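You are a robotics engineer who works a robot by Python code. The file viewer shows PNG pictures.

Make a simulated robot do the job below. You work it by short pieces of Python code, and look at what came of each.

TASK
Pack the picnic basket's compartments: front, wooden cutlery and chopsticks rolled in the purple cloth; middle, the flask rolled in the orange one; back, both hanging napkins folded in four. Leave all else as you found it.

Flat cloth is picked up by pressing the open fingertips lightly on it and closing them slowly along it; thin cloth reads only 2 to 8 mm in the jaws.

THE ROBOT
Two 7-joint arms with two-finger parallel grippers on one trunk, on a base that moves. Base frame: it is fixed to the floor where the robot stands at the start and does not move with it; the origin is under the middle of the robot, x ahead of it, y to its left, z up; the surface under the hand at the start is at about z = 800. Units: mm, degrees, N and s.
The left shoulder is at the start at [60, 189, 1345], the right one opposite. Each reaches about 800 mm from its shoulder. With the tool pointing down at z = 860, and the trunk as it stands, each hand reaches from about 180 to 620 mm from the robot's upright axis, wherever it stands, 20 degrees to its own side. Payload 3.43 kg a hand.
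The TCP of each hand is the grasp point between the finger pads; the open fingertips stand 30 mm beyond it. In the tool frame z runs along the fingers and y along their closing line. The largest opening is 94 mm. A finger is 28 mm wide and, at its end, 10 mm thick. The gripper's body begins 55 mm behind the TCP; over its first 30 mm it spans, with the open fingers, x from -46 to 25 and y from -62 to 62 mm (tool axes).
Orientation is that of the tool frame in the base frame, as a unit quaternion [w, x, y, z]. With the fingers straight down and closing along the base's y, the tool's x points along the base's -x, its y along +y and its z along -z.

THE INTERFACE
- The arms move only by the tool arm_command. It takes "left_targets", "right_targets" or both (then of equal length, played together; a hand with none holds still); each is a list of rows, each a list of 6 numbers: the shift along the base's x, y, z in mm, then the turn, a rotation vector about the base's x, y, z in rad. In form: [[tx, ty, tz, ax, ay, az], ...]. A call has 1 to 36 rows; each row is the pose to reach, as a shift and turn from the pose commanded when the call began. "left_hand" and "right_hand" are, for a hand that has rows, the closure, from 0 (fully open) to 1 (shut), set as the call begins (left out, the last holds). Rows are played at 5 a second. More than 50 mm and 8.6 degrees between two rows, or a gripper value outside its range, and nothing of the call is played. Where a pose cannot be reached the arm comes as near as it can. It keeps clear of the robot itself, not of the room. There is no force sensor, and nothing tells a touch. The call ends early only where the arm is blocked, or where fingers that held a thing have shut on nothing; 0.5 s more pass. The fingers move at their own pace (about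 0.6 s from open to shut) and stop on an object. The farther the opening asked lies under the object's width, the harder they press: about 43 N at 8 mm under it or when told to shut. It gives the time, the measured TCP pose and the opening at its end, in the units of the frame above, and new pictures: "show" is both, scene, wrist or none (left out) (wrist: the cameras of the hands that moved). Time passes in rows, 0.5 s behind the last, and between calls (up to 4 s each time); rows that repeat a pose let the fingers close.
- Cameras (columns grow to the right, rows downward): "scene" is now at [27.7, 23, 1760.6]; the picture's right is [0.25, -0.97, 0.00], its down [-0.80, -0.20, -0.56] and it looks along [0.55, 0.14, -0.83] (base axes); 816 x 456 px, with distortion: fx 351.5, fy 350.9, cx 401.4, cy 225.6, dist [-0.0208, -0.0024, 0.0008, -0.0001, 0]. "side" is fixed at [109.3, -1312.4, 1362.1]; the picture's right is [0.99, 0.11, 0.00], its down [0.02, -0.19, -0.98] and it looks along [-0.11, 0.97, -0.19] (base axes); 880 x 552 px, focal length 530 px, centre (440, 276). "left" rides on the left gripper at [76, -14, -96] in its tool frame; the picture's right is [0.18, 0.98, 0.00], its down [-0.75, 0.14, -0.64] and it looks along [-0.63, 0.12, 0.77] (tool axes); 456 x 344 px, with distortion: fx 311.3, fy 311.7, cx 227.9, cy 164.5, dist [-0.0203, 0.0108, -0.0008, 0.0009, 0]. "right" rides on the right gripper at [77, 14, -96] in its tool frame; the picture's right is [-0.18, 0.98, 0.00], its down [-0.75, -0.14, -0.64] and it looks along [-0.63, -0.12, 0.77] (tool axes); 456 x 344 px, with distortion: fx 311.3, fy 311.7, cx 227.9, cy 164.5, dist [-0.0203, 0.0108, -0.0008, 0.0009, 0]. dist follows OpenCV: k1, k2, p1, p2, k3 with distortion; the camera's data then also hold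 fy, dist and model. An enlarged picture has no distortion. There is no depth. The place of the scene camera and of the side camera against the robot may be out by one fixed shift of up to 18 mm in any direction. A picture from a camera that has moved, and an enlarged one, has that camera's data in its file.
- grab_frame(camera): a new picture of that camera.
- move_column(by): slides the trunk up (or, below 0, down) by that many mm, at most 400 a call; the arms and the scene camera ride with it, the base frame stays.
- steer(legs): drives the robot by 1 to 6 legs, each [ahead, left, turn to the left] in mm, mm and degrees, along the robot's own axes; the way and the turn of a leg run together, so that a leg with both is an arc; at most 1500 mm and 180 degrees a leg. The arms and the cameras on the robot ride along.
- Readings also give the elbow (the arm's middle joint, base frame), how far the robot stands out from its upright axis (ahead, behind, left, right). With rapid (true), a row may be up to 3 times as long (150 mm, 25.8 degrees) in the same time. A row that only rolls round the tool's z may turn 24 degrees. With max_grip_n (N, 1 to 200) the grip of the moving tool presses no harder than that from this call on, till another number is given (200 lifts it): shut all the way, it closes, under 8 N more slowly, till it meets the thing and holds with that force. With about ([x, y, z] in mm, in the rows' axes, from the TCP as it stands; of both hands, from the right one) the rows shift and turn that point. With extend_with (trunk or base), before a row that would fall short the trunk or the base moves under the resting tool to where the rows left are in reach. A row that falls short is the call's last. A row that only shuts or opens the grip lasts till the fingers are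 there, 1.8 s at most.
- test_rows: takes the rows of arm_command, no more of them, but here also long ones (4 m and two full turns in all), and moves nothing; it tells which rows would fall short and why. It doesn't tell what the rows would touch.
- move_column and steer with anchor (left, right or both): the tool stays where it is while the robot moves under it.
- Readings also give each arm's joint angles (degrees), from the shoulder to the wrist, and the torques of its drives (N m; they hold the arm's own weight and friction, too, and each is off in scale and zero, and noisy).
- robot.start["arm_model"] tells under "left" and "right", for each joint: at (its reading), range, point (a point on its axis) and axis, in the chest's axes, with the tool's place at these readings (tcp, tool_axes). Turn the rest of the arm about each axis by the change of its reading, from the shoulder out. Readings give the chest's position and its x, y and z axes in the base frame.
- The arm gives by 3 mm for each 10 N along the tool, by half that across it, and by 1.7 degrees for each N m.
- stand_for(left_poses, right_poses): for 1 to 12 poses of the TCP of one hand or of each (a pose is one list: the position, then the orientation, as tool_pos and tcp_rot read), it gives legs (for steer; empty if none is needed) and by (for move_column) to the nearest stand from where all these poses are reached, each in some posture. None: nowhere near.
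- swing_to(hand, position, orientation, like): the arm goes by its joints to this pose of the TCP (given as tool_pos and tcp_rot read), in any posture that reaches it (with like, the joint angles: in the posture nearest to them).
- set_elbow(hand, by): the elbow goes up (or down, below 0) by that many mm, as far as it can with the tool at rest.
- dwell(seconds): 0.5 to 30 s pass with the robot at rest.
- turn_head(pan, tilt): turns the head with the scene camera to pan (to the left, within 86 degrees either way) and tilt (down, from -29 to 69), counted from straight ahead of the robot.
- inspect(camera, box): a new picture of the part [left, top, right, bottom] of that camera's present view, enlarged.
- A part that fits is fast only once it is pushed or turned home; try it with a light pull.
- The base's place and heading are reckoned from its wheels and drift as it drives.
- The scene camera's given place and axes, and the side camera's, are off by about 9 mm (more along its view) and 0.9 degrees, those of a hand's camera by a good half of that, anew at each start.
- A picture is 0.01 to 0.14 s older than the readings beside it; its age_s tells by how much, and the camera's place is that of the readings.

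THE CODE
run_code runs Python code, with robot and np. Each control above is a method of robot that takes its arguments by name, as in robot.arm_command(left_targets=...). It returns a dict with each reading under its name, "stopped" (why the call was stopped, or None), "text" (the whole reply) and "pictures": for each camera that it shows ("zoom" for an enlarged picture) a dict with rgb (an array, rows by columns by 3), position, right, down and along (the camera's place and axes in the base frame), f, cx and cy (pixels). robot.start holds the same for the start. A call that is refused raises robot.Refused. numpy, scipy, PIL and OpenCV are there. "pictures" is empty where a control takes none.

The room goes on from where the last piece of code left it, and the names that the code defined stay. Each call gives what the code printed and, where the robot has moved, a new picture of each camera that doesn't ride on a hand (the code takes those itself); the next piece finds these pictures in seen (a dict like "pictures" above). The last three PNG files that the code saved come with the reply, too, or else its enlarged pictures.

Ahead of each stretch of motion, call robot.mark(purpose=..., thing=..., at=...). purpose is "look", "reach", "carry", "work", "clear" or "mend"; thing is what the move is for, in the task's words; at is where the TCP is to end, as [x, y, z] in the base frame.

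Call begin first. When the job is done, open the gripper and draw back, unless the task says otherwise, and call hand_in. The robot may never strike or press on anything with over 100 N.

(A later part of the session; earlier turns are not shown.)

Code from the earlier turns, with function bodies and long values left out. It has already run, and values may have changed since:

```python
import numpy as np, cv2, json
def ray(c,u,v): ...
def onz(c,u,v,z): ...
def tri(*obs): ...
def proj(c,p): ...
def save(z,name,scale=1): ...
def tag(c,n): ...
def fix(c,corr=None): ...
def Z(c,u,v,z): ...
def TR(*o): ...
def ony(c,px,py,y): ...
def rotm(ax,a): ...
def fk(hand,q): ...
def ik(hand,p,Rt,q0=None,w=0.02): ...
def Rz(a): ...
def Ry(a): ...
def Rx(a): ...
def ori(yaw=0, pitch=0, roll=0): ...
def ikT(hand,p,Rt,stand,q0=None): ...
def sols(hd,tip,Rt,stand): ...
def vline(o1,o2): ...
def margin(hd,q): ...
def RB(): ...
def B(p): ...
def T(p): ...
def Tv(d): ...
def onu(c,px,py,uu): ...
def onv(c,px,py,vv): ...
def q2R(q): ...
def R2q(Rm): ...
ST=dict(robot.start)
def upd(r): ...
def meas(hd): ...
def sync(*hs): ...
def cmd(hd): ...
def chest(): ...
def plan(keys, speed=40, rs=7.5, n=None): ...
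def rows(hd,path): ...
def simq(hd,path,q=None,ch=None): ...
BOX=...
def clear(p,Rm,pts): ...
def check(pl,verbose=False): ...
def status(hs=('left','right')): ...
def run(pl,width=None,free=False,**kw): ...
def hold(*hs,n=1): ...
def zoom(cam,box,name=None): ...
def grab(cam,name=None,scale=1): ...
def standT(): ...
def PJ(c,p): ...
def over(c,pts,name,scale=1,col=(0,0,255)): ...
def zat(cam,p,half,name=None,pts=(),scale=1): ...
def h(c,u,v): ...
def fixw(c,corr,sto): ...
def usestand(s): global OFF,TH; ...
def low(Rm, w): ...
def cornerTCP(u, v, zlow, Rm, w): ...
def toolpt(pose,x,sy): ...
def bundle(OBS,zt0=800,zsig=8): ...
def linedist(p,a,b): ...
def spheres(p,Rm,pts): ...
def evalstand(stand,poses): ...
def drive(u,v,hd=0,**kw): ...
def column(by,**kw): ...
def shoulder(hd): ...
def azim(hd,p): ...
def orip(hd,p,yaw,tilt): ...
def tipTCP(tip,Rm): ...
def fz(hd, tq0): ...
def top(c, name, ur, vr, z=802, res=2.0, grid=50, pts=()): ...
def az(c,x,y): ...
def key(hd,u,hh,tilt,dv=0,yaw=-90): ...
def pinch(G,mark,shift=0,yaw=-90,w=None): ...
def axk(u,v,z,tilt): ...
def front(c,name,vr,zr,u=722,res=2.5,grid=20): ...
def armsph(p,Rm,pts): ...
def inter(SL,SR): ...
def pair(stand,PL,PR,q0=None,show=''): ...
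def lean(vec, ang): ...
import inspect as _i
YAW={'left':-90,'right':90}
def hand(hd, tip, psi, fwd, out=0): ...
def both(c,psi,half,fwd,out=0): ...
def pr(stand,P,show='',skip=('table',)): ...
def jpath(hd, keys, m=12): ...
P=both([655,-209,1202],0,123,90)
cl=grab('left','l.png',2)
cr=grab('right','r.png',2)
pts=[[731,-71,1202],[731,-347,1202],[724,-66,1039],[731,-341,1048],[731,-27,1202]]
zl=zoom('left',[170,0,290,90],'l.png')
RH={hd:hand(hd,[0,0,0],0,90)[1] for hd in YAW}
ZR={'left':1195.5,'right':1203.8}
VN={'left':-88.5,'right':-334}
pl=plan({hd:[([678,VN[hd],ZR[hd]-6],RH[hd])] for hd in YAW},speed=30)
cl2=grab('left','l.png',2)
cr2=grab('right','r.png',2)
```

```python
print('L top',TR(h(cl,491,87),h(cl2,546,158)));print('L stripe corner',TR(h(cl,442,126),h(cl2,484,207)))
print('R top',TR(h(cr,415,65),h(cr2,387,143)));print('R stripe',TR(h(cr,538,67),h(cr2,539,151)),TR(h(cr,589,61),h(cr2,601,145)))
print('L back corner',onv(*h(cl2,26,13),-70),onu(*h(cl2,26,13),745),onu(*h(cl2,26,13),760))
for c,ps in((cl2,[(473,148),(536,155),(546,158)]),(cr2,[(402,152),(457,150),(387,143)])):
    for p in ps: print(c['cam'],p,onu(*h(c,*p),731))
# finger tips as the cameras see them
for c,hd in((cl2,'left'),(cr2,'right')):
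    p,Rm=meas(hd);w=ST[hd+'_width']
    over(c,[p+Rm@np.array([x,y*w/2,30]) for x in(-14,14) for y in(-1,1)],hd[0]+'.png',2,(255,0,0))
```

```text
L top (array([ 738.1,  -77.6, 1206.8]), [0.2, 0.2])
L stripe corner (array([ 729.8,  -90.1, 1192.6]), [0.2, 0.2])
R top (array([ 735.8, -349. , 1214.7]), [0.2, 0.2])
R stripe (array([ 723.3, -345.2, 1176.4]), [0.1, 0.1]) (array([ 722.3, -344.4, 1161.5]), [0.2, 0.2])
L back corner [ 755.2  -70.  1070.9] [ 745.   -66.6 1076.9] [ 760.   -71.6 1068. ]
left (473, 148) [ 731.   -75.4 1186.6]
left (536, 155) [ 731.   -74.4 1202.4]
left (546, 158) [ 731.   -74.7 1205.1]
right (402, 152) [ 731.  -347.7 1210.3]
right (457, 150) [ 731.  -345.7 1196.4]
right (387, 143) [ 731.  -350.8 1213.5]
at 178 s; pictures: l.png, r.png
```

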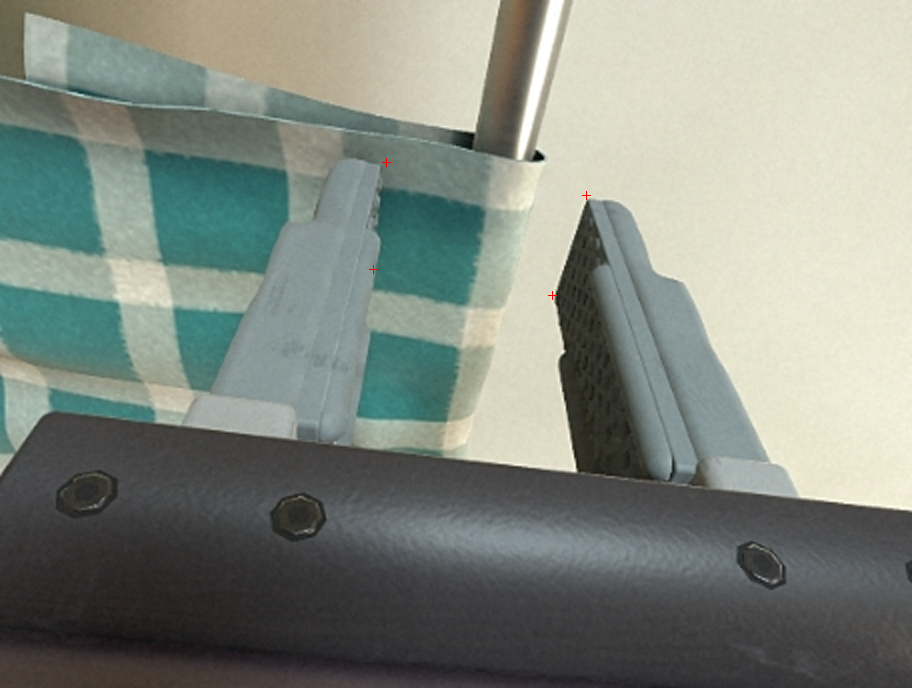

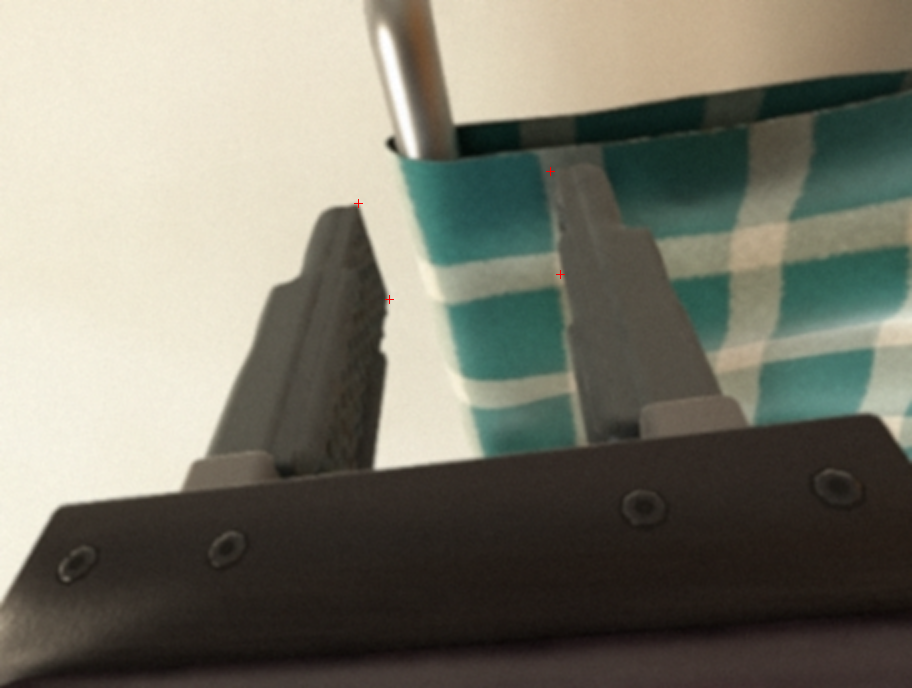

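```python
UR={'left':738,'right':735};D={'left':4.5,'right':-5.5};VN={'left':-91.5,'right':-334}
def straddle(UR,ZR,VN,D,w=36):
    K={}
    for hd in YAW:
        u0=UR[hd]-30+2.5+max(0,-D[hd]);zl=ZR[hd]+9.3-w/2+0.3
        K[hd]=[([u0-12,VN[hd],zl+5],RH[hd]),([u0-1,VN[hd],zl+4],RH[hd]),([u0,VN[hd],zl],RH[hd]),([u0,VN[hd],zl-.3],RH[hd])]
        K[hd]+=[([u0+D[hd]*s,VN[hd],zl-.3],RH[hd]) for s in(.5,1)]
        K[hd]=[(np.array(p,float),Rm) for p,Rm in K[hd]]
    return K
pl=straddle(UR,ZR,VN,D)
robot.mark(purpose='reach',thing='teal hanging napkin',at=B(pl['right'][-1][0]).tolist())
r=run(pl,width={'left':36,'right':36})
cl3=grab('left','l.png',2);cr3=grab('right','r.png',2)
```

```text
left at [ 715.6  -88.8 1186.5] err [ 0.6  2.7 -0.3] [ 0.1  0.3 -0.2] w 35.3 q [-12.7, 18.9, 38.0, 101.2, 13.8, -68.4, -95.2] tq [0.07, -8.97, -7.25, -3.78, -0.05, -0.84, -0.09]
right at [ 708.2 -332.6 1195.9] err [0.7 1.4 0.8] [ 0.  -0.1  0.1] w 35.3 q [-10.3, 14.1, 41.8, 101.2, 10.7, -67.4, -94.2] tq [-0.49, -10.11, -8.15, -3.04, -0.05, -0.62, 0.04]
at 181 s; pictures: scene, side, l.png, r.png
```

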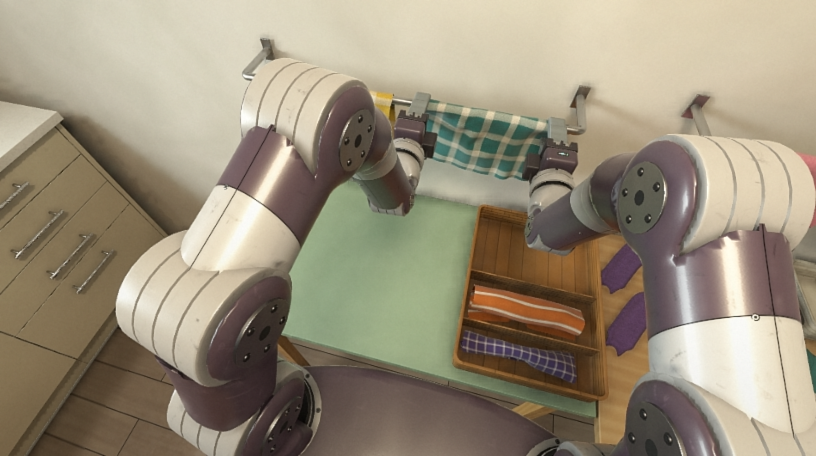

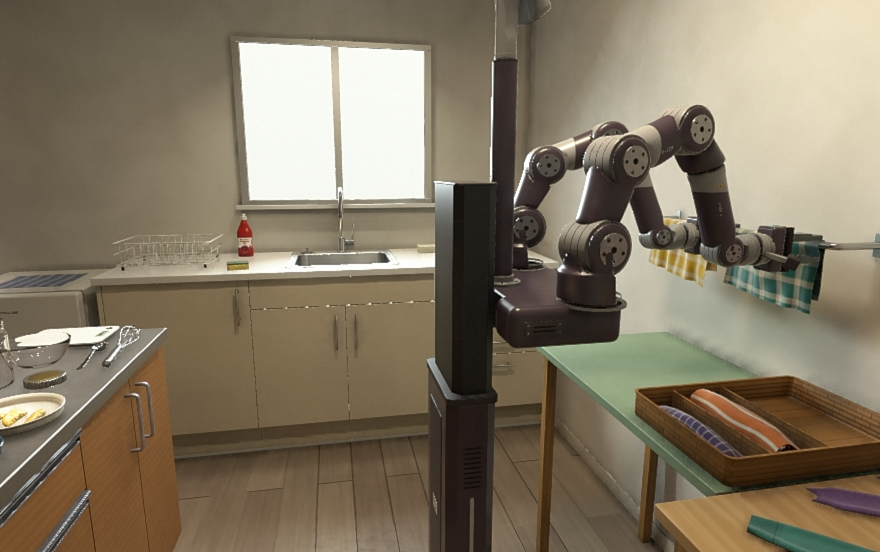

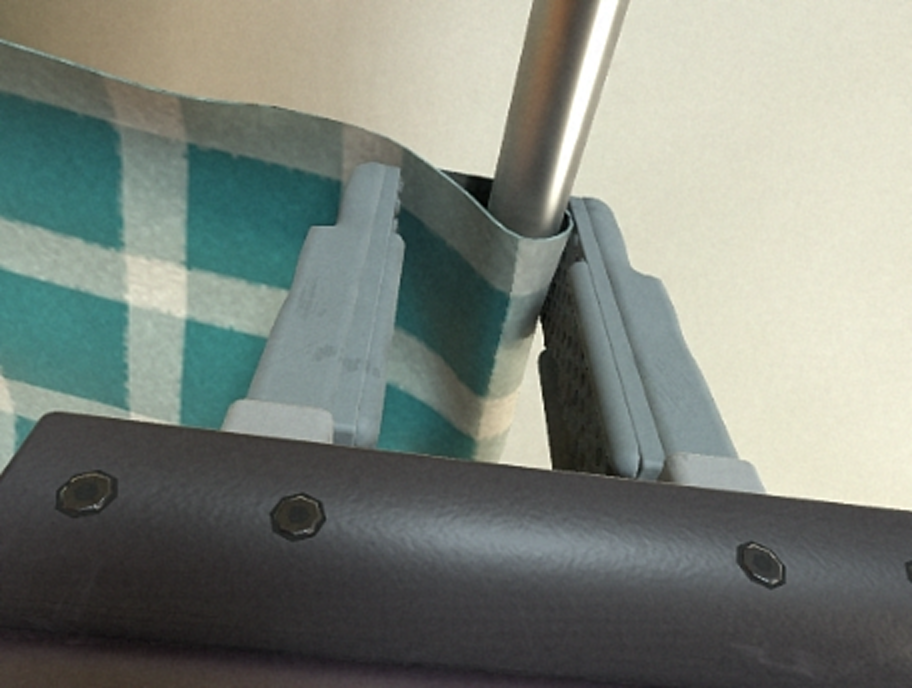

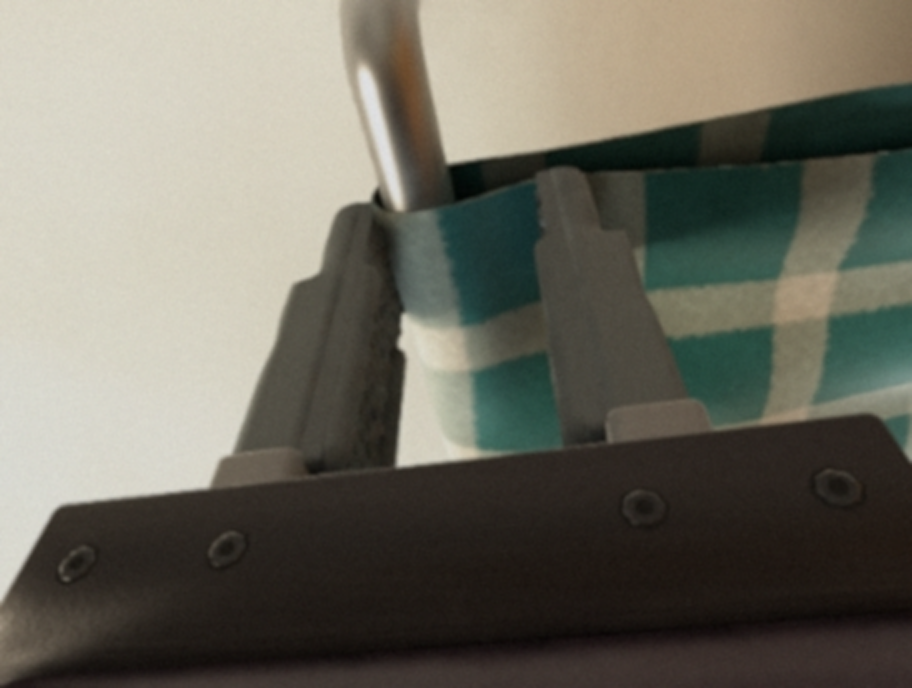

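```python
robot.mark(purpose='work',thing='teal hanging napkin',at=B([710,-334,1204]).tolist())
K={}
for hd,du in(('left',1),('right',2.5)):
    p=cmd(hd)[0];K[hd]=[(np.array([p[0]+du,p[1],p[2]+(ZR[hd]+.3-p[2])*s]),RH[hd]) for s in(.1,.45,.8,1,1)]
r=run(K,width={'left':0,'right':0},max_grip_n=4)
cl3=grab('left','l.png',2);cr3=grab('right','r.png',2)
```

```text
left at [ 716.9  -89.  1194.9] err [ 0.9  2.5 -0.9] [ 0.1  0.2 -0.1] w 18.6 q [-12.7, 17.9, 37.3, 101.6, 13.9, -67.2, -95.5] tq [-0.34, -10.55, -8.28, -4.68, -0.12, -1.42, -0.09]
right at [ 710.3 -332.5 1204.4] err [0.3 1.5 0.3] [0.  0.1 0.1] w 18.2 q [-10.2, 13.2, 41.0, 101.3, 10.8, -65.9, -94.5] tq [0.16, -10.58, -8.79, -3.57, -0.19, -0.59, 0.02]
at 183 s; pictures: scene, side, l.png, r.png
```

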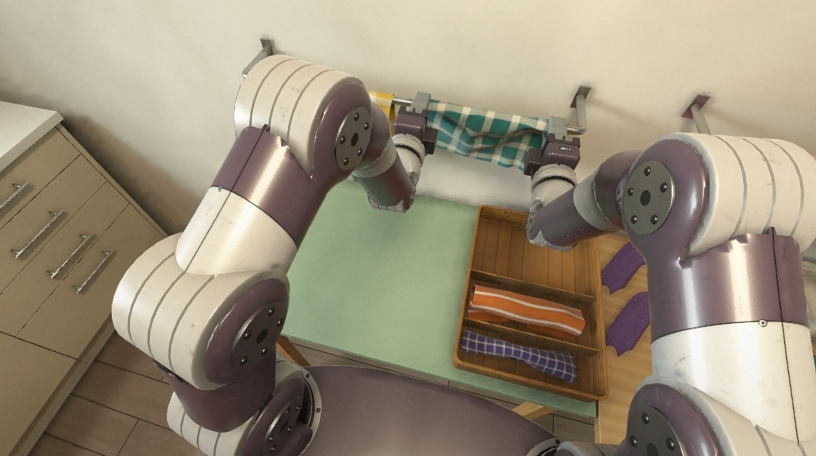

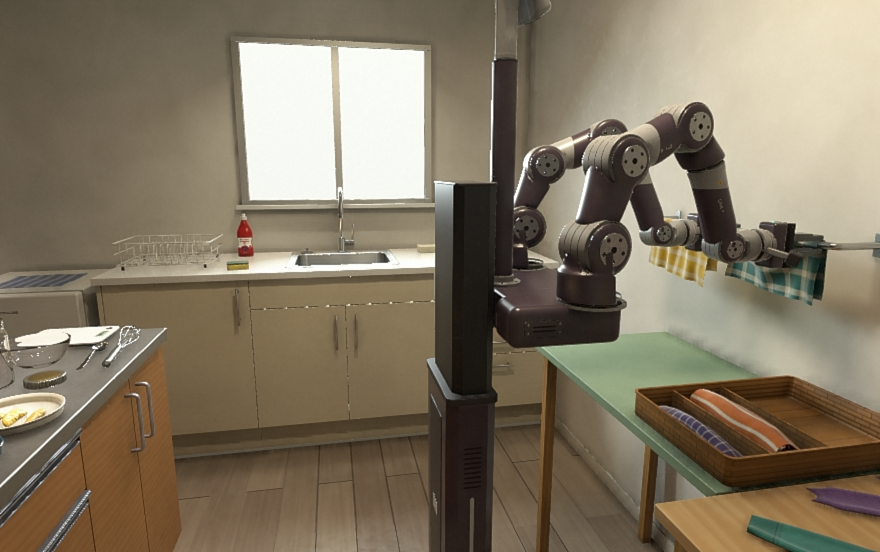

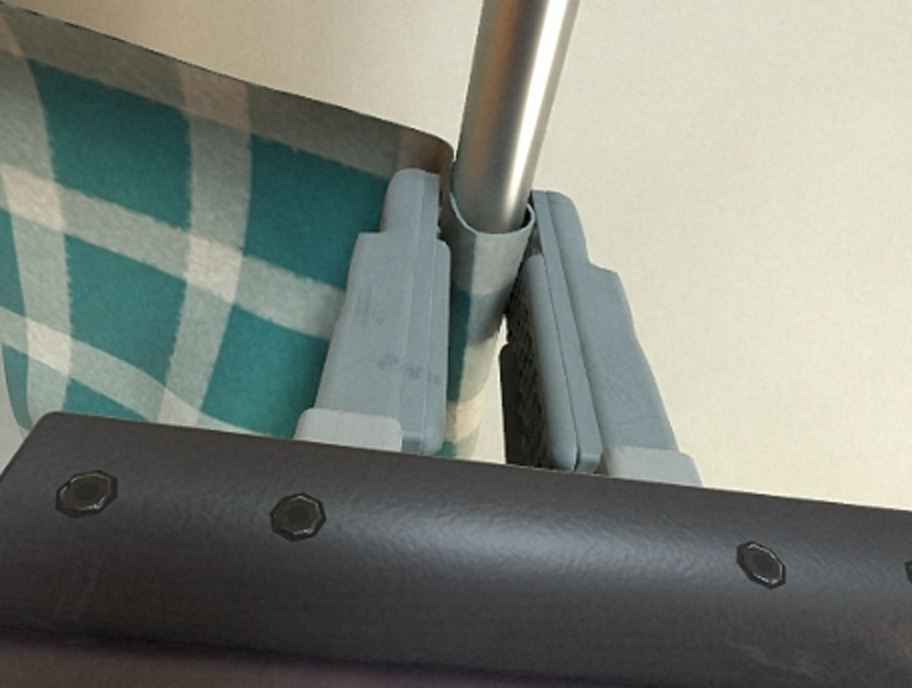

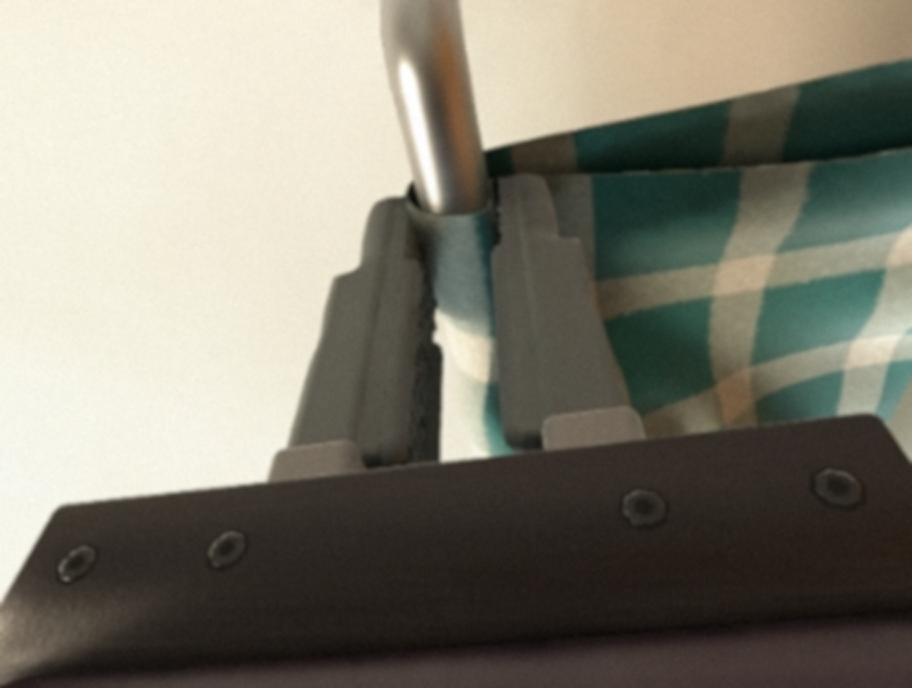

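```python
robot.mark(purpose='work',thing='teal hanging napkin',at=B([690,-334,1204]).tolist())
K={}
for hd in YAW:
    p=cmd(hd)[0];K[hd]=[(np.array([UR[hd]-30+d,p[1],p[2]]),RH[hd]) for d in(2,-1.5,-4.5,-7,-9,-11,-12.5,-14)]
r=run(K,width={'left':0,'right':0},max_grip_n=6)
cl3=grab('left','l.png',2);cr3=grab('right','r.png',2)
```

```text
left at [ 694.5  -89.  1195.1] err [ 0.5  2.5 -0.7] [-0.1 -0.2 -0.1] w 3.4 q [-13.6, 14.8, 39.2, 105.6, 14.5, -70.4, -95.0] tq [-0.25, -8.64, -6.68, -3.08, 0.04, -0.61, -0.1]
right at [ 691.2 -332.9 1204. ] err [ 0.2  1.1 -0.1] [0.  0.1 0.1] w 2.3 q [-10.8, 10.4, 42.5, 104.9, 11.2, -68.2, -94.2] tq [-0.12, -11.37, -9.31, -4.42, -0.08, -1.24, 0.06]
at 187 s; pictures: scene, side, l.png, r.png
```

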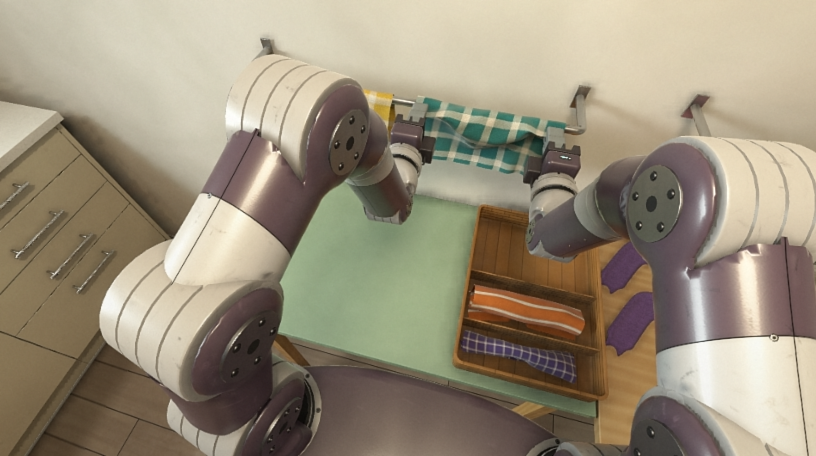

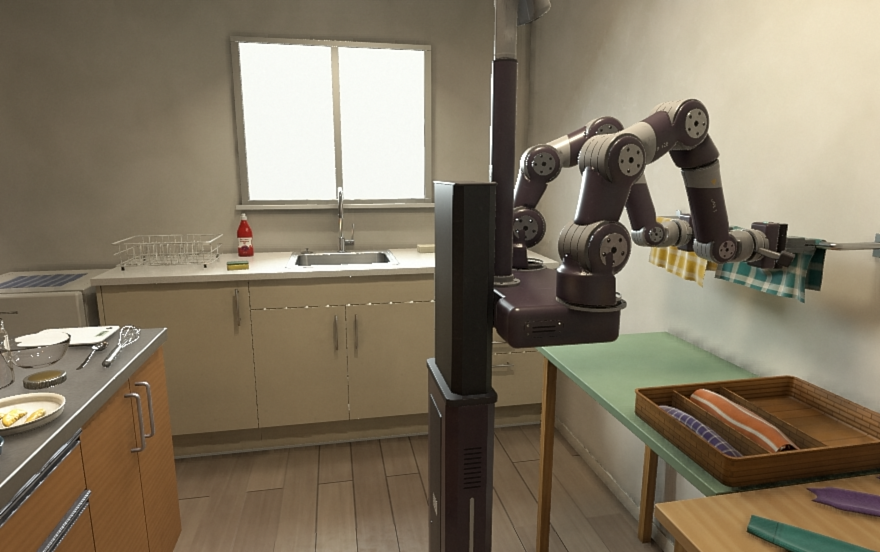

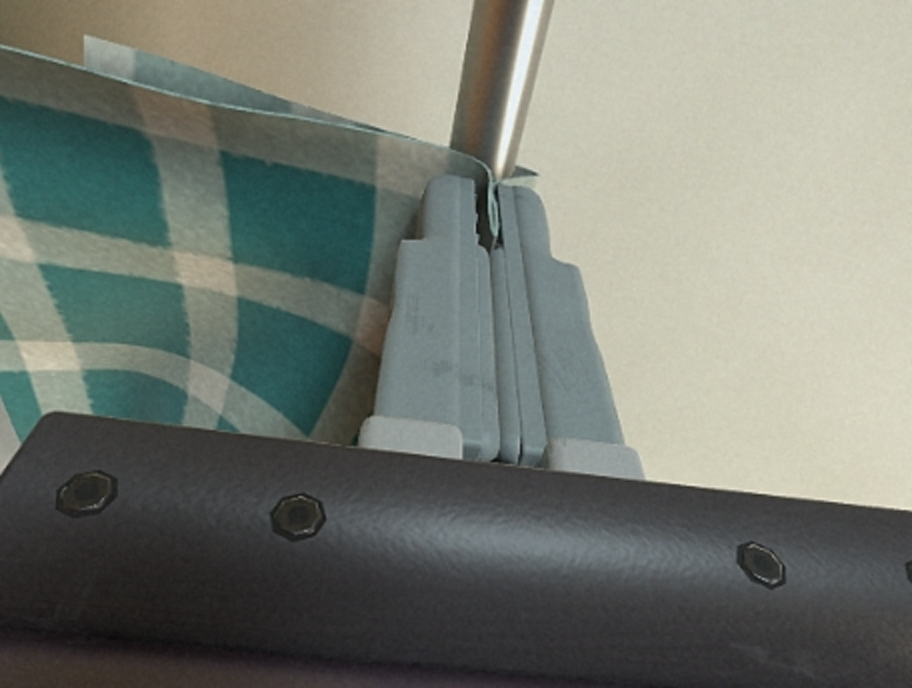

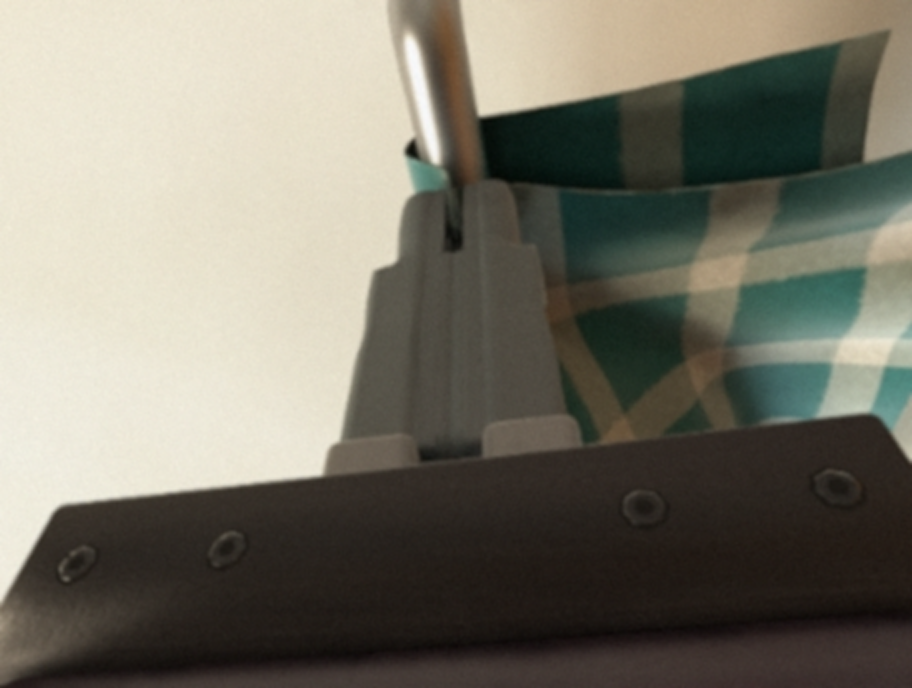

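```python
z=zat('scene',[725,-210,1150],90,'s.png');z=zat('side',[725,-230,1150],70,'side.png')
c=grab('scene');front(c,'f.png',(-400,-20),(1000,1260),u=715)
```

```text
at 187 s; pictures: s.png, side.png, f.png
```

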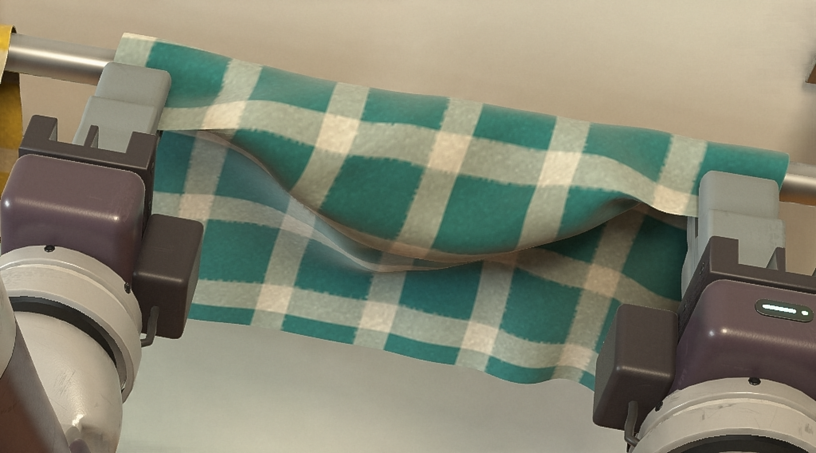

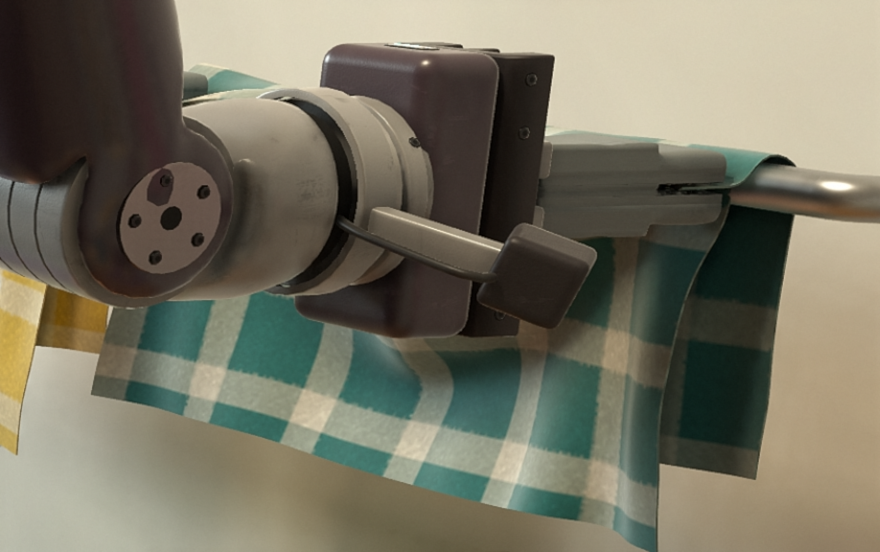

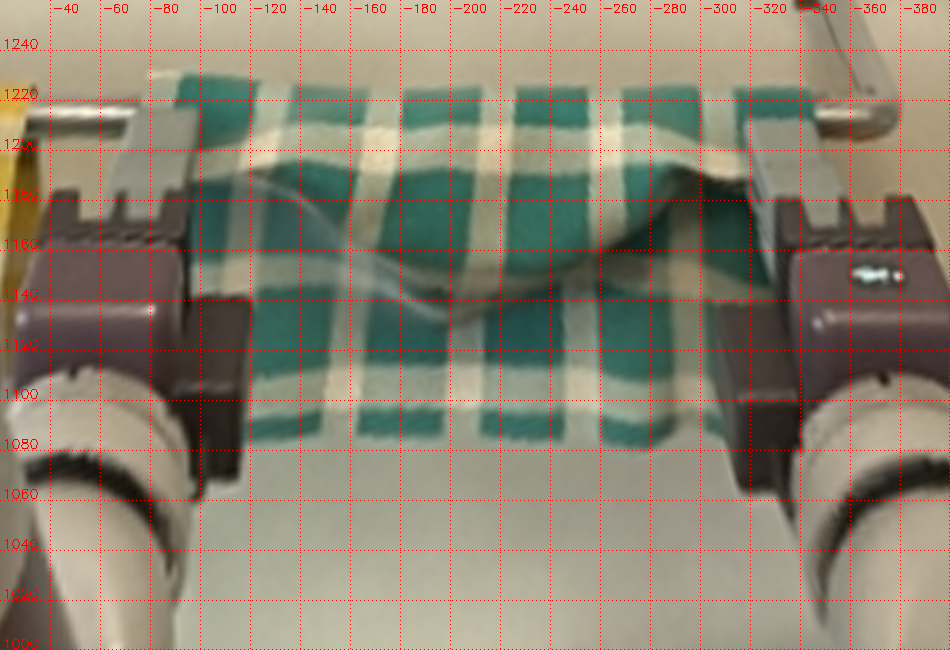

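```python
BOX.pop('teal',None)
AO={'left':np.array([-2.,-3.5,-4.5]),'right':np.array([2.5,0,4.])}
def bothA(c,psi,half,fwd,out=0):
    P=both(c,psi,half,fwd,out);return {hd:(P[hd][0]+AO[hd],P[hd][1]) for hd in P}
def keys(L): return {hd:[k[hd] for k in L] for hd in YAW}
def gap(pl):
    S={hd:simq(hd,pl[hd]) for hd in YAW}
    g=[inter(*[armsph(np.array(pl[hd][i][0]),pl[hd][i][1],S[hd][i][2]) for hd in YAW])[0] for i in range(len(pl['left']))]
    print('gap',np.round(g).astype(int))
HALF=(cmd('left')[0][1]-AO['left'][1]-cmd('right')[0][1])/2+1;print(HALF)
PSI=35;C=np.array([540,-15,800.]);dd=Rz(PSI)[:,0]
def sh(s,hh): return C+s*dd+[0,0,hh]
vm=-211
L=[bothA([690,vm,1203],0,HALF,88),bothA([635,vm,1185],0,HALF,72),bothA([595,vm,1130],0,HALF,56),bothA([595,vm+70,1060],12,HALF,47),bothA(sh(100,185),PSI,HALF,45)]
pl=plan(keys(L),speed=24,rs=6)
check(pl,True);gap(pl)
```

```text
124.0
left 22 rows; err 0.0 end q [ 14.4  16.7  44.5 118.2  21.  -44.4 -90.3] max dq [3.2 4.8 2.3 5.5 3.  7.2 1.7] {}
    [ 680.7  -91.  1197.9] [-14.5  12.6  39.5 108.3  15.7 -70.3 -95.2] 0.0
    [ 657.9  -90.5 1199.5] [-15.6   8.7  40.3 113.1  16.8 -70.7 -95.1] 0.0
    [ 636.7  -90.5 1197.9] [-16.7   3.9  38.5 118.6  18.8 -64.  -96. ] 0.0
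    [ 617.   -90.5 1193.8] [-17.8   0.1  36.4 123.2  21.  -57.1 -97.3] 0.0
    [ 600.1  -90.5 1187.5] [-18.6  -2.6  34.1 126.5  23.4 -49.9 -99.1] 0.0
    [ 584.8  -90.5 1171.5] [ -19.2   -3.3   32.9  128.6   25.4  -44.3 -100.1] 0.0
    [ 572.3  -90.5 1150.7] [ -19.4   -2.7   32.3  129.6   26.8  -39.5 -100.7] 0.0
    [ 564.1  -88.6 1133.1] [ -20.    -1.2   32.2  129.8   29.7  -37.5 -101.3] 0.0
    [ 557.4  -77.2 1115.9] [ -19.3    0.2   33.5  130.    31.1  -38.2 -100.2] 0.0
    [ 552.   -59.4 1099.3] [-16.8   1.4  35.  129.9  30.3 -38.5 -98.5] 0.0
    [ 547.9  -39.9 1084.5] [-13.6   2.7  36.3 129.6  29.1 -38.2 -97.2] 0.0
    [ 545.   -23.1 1072.7] [-10.9   4.   37.2 129.   28.5 -38.1 -96.3] 0.0
    [ 542.6   -7.6 1062. ] [ -8.4   5.3  38.9 128.3  27.2 -39.9 -94.6] 0.0
    [ 540.3    8.2 1051.7] [ -5.9   6.6  40.5 127.4  25.9 -41.5 -93.2] 0.0
    [ 538.2   24.2 1041.8] [ -3.2   8.1  41.9 126.3  24.8 -42.9 -92. ] 0.0
    [ 536.3   40.4 1032.7] [ -0.4   9.6  43.  125.2  23.8 -44.1 -91.1] 0.0
    [ 534.7   56.8 1024.3] [  2.4  11.1  43.9 123.9  22.9 -44.9 -90.4] 0.0
    [ 533.4   73.4 1016.9] [  5.3  12.6  44.5 122.6  22.2 -45.4 -90. ] 0.0
    [ 532.4   90.3 1010.7] [  8.2  14.   44.8 121.2  21.6 -45.5 -89.8] 0.0
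    [ 531.7  107.4 1005.7] [ 11.   15.3  44.9 119.9  21.2 -45.2 -89.9] 0.0
    [ 531.4  121.3 1002.8] [ 13.3  16.2  44.7 118.8  21.1 -44.7 -90.1] 0.0
    [ 531.4  128.3 1001.7] [ 14.4  16.7  44.5 118.2  21.  -44.4 -90.3] 0.0
right 22 rows; err 0.0 end q [-32.1  43.4  24.5  78.6 -10.9 -11.6 -81.6] max dq [2.  4.7 2.4 5.4 3.9 7.3 3.2] {'yellow': 58}
    [ 681.  -334.5 1206.3] [-11.    8.6  42.7 106.9  11.7 -68.  -94.3] 0.0
    [ 662.4 -335.  1208. ] [-11.6   5.2  43.1 111.1  12.3 -67.8 -94.4] 0.0
    [ 642.2 -335.  1206.4] [-12.4   0.5  41.1 116.5  13.9 -60.8 -95.2] 0.0
    [ 621.8 -335.  1202.3] [-13.2  -3.5  39.  121.2  15.7 -53.7 -96.4] 0.0
    [ 604.4 -335.  1196. ] [-13.8  -6.2  36.6 124.7  17.9 -46.4 -97.9] 0.0
    [ 586.9 -335.  1180. ] [-14.4  -7.4  35.4 127.3  19.8 -40.9 -99. ] 0.0
    [ 574.3 -335.  1159.2] [-14.6  -6.7  34.8 128.4  21.1 -36.1 -99.7] 0.0
    [ 573.5 -333.  1141.6] [-13.6  -4.8  35.1 127.1  18.1 -33.  -98.6] 0.0
    [ 578.8 -320.9 1124.4] [-14.1  -1.6  36.  124.5  14.6 -32.  -96.9] 0.0
    [ 587.  -301.8 1107.8] [-15.9   2.4  36.2 120.9  13.2 -30.5 -96.3] 0.0
    [ 596.1 -280.5 1093. ] [-17.8   6.5  35.9 117.   12.3 -28.2 -96. ] 0.0
    [ 604.  -261.5 1081.2] [-19.4  10.   35.4 113.5  10.8 -26.1 -95.3] 0.0
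    [ 611.5 -243.3 1070.5] [-21.   13.3  35.5 110.3   9.4 -26.  -94.7] 0.0
    [ 619.  -224.6 1060.2] [-22.5  16.6  35.3 107.    8.1 -25.5 -94.1] 0.0
    [ 626.8 -205.3 1050.3] [-24.   20.   34.8 103.5   6.7 -24.7 -93.6] 0.0
    [ 634.6 -185.4 1041.2] [-25.4  23.5  34.1  99.8   5.2 -23.5 -93. ] 0.0
    [ 642.6 -164.8 1032.8] [-26.8  27.   33.1  96.    3.5 -22.  -92.2] 0.0
    [ 650.8 -143.6 1025.4] [-28.1  30.6  31.8  92.    1.6 -20.1 -91.1] 0.0
    [ 659.2 -121.8 1019.2] [-29.4  34.3  30.2  87.9  -0.9 -17.8 -89.6] 0.0
    [ 667.7  -99.3 1014.2] [-30.7  38.2  28.1  83.6  -4.3 -15.2 -87.1] 0.0
    [ 674.6  -80.8 1011.3] [-31.7  41.5  25.9  80.2  -8.2 -12.8 -83.9] 0.0
    [ 678.2  -71.4 1010.2] [-32.1  43.4  24.5  78.6 -10.9 -11.6 -81.6] 0.0
every row is in reach
gap [150 151 151 151 151 151 151 151 151 151 152 152 152 152 152 152 153 153
 153 154 154 154]
at 187 s; pictures: scene, side
```

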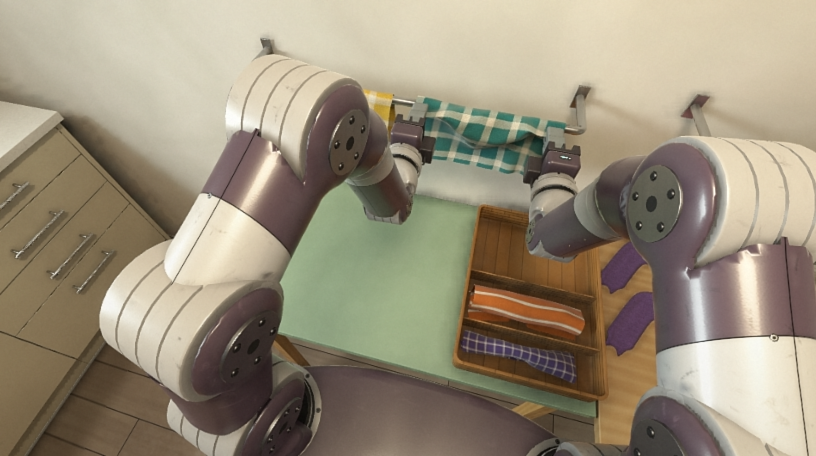

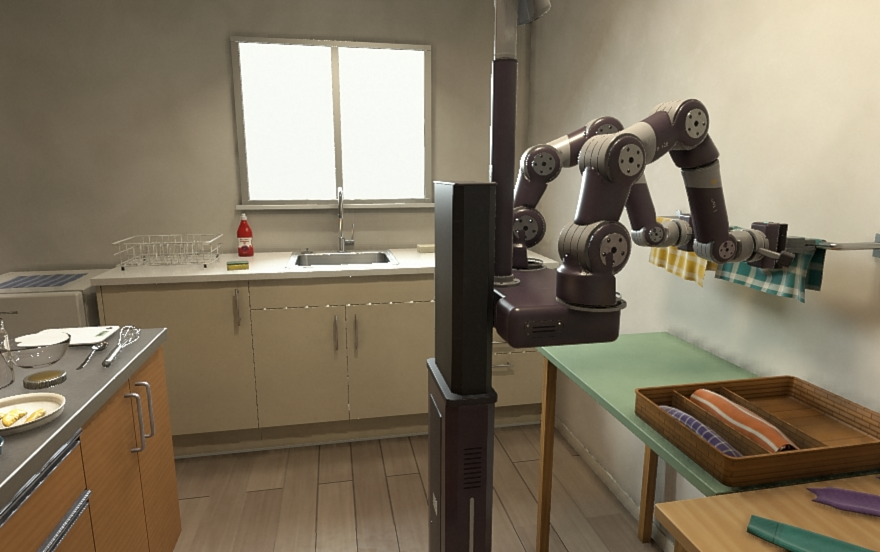

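```python
pl1=plan(keys(L[:3]),speed=22,rs=6)
robot.mark(purpose='carry',thing='teal napkin',at=B(pl1['right'][-1][0]).tolist())
r=run(pl1,width={'left':0,'right':0},max_grip_n=22)
z=zat('scene',[600,-210,1070],110,'s.png');cl3=grab('left','l.png',2);cr3=grab('right','r.png',2)
```

```text
left at [ 568.1  -88.4 1141.5] err [-0.   2.1 -0.8] [ 0.2  0.  -0. ] w 2.3 q [-19.2, -4.0, 36.2, 127.7, 27.0, -37.4, -101.2] tq [-0.14, -5.89, -6.14, -3.26, -0.06, -0.79, -0.06]
right at [ 573.7 -334.1 1150.6] err [ 1.   0.9 -0.2] [0.1 0.2 0.2] w 2.3 q [-14.1, -6.7, 37.0, 126.5, 20.5, -33.6, -99.5] tq [0.33, -6.7, -8.28, -4.09, -0.05, -0.89, -0.02]
at 190 s; pictures: scene, side, s.png, l.png, r.png
```

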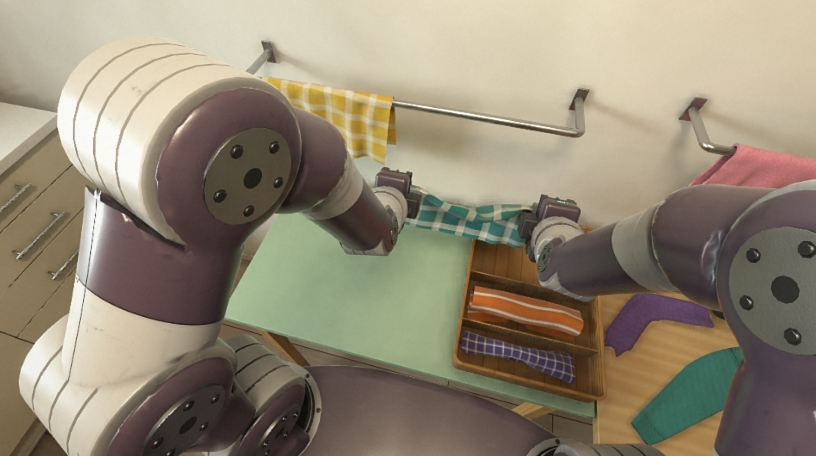

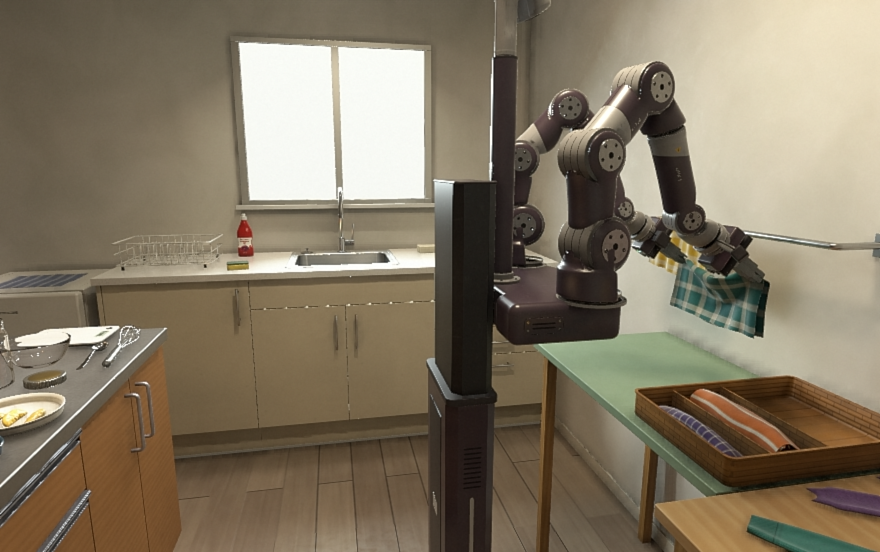

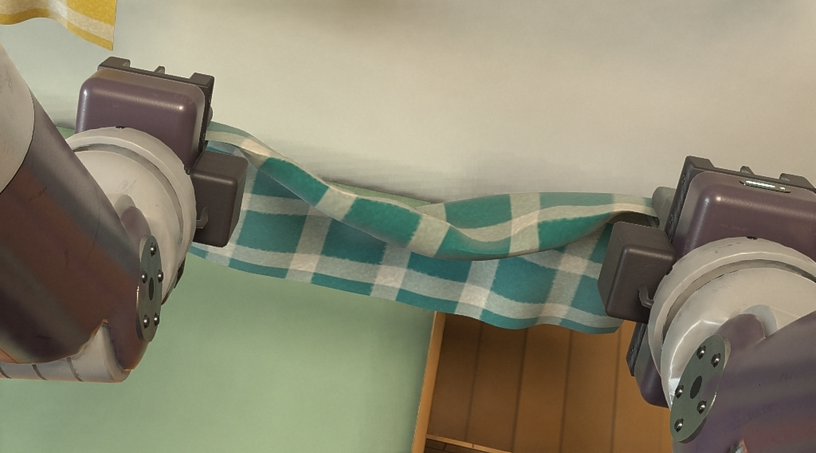

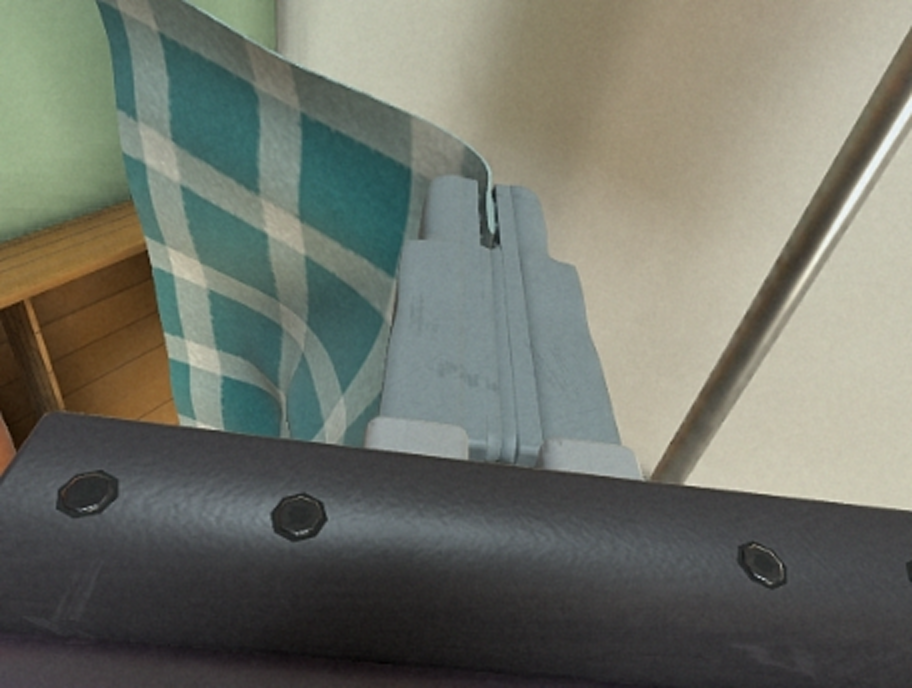

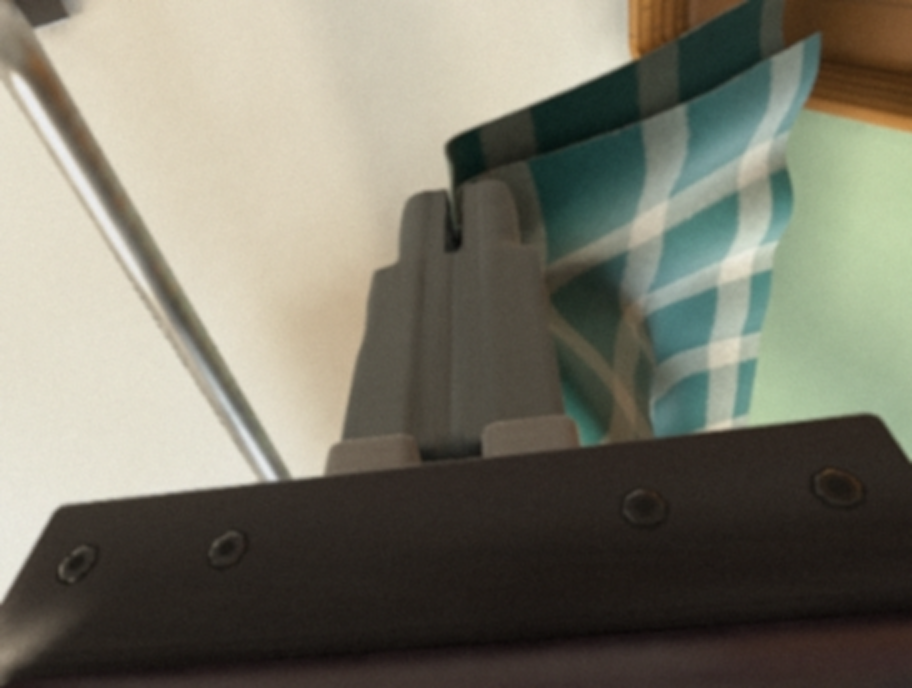

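```python
z=zat('side',[595,-230,1060],62,'side.png');z=zat('scene',[595,-210,1100],65,'s.png')
for nm,x,y in(('a',245,152),('b',330,203),('c',428,237),('d',522,238),('e',620,203)): pass
c=grab('scene');top(c,'t.png',(500,680),(-380,-40),z=1130,res=2.6,grid=20)
```

```text
at 191 s; pictures: side.png, s.png, t.png
```

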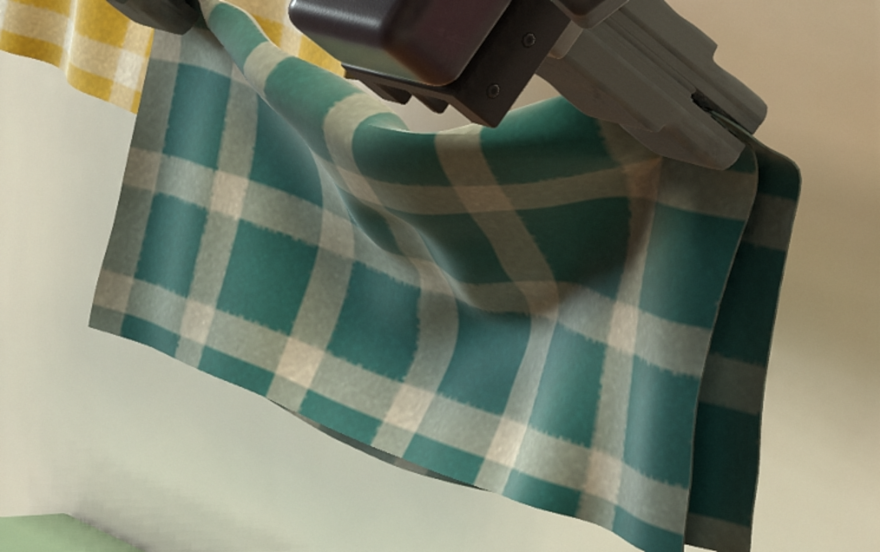

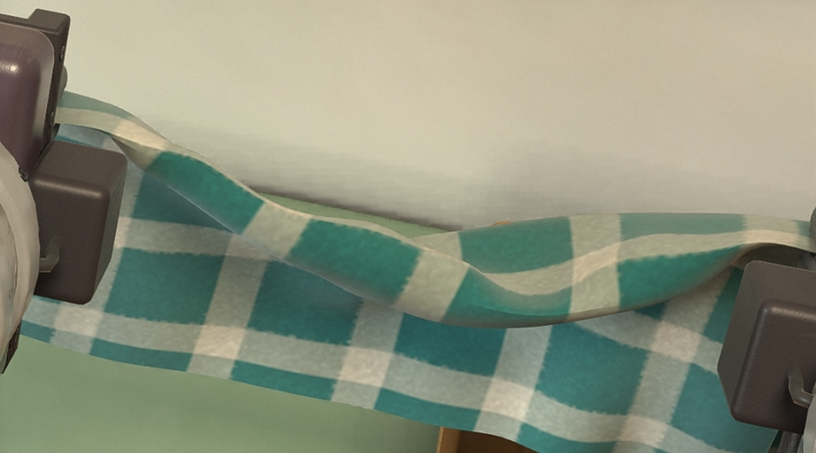

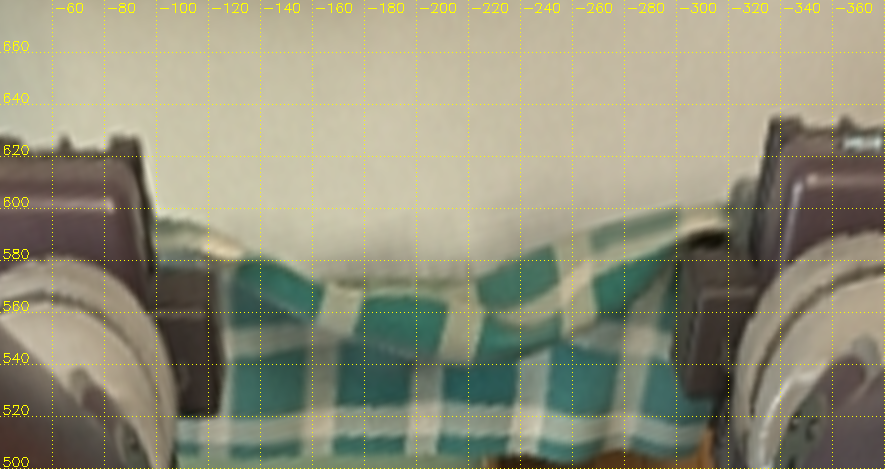

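```python
HALF=129
L=[bothA([595,vm+70,1060],12,HALF-2,47),bothA(sh(100,185),PSI,HALF,43)]
pl=plan(keys(L),speed=28,rs=6);check(pl)
robot.mark(purpose='carry',thing='teal napkin',at=B(pl['right'][-1][0]).tolist())
r=run(pl)
z=zat('side',sh(100,110),62,'side.png');z=zat('scene',sh(100,130),85,'s.png');cl3=grab('left','l.png',2)
```

```text
left 13 rows; err 0.0 end q [ 15.9  14.8  47.4 115.5  20.1 -40.8 -91.1] max dq [3.4 1.7 1.9 1.6 1.7 1.6 1.9] {}
right 13 rows; err 0.0 end q [-31.5  44.8  23.2  77.6 -16.4  -8.9 -76.5] max dq [1.8 4.7 3.5 4.9 6.1 3.4 5.3] {'yellow': 55}
every row is in reach
left at [ 529.   134.8 1002. ] err [-0.2  2.  -0.4] [ 0.1  0.2 -0.3] w 2.3 q [16.3, 14.8, 46.9, 116.3, 19.5, -41.1, -91.3] tq [-0.37, -7.81, -5.6, -1.72, 0.06, -0.73, -0.03]
right at [ 681.7  -73.9 1010.5] err [ 0.   1.2 -0.4] [-0.1  0.2 -0.2] w 2.3 q [-31.6, 43.3, 25.7, 76.3, -15.9, -8.4, -76.8] tq [0.05, -16.48, -10.35, -4.31, -0.04, -0.81, -0.03]
at 195 s; pictures: scene, side, side.png, s.png, l.png
```

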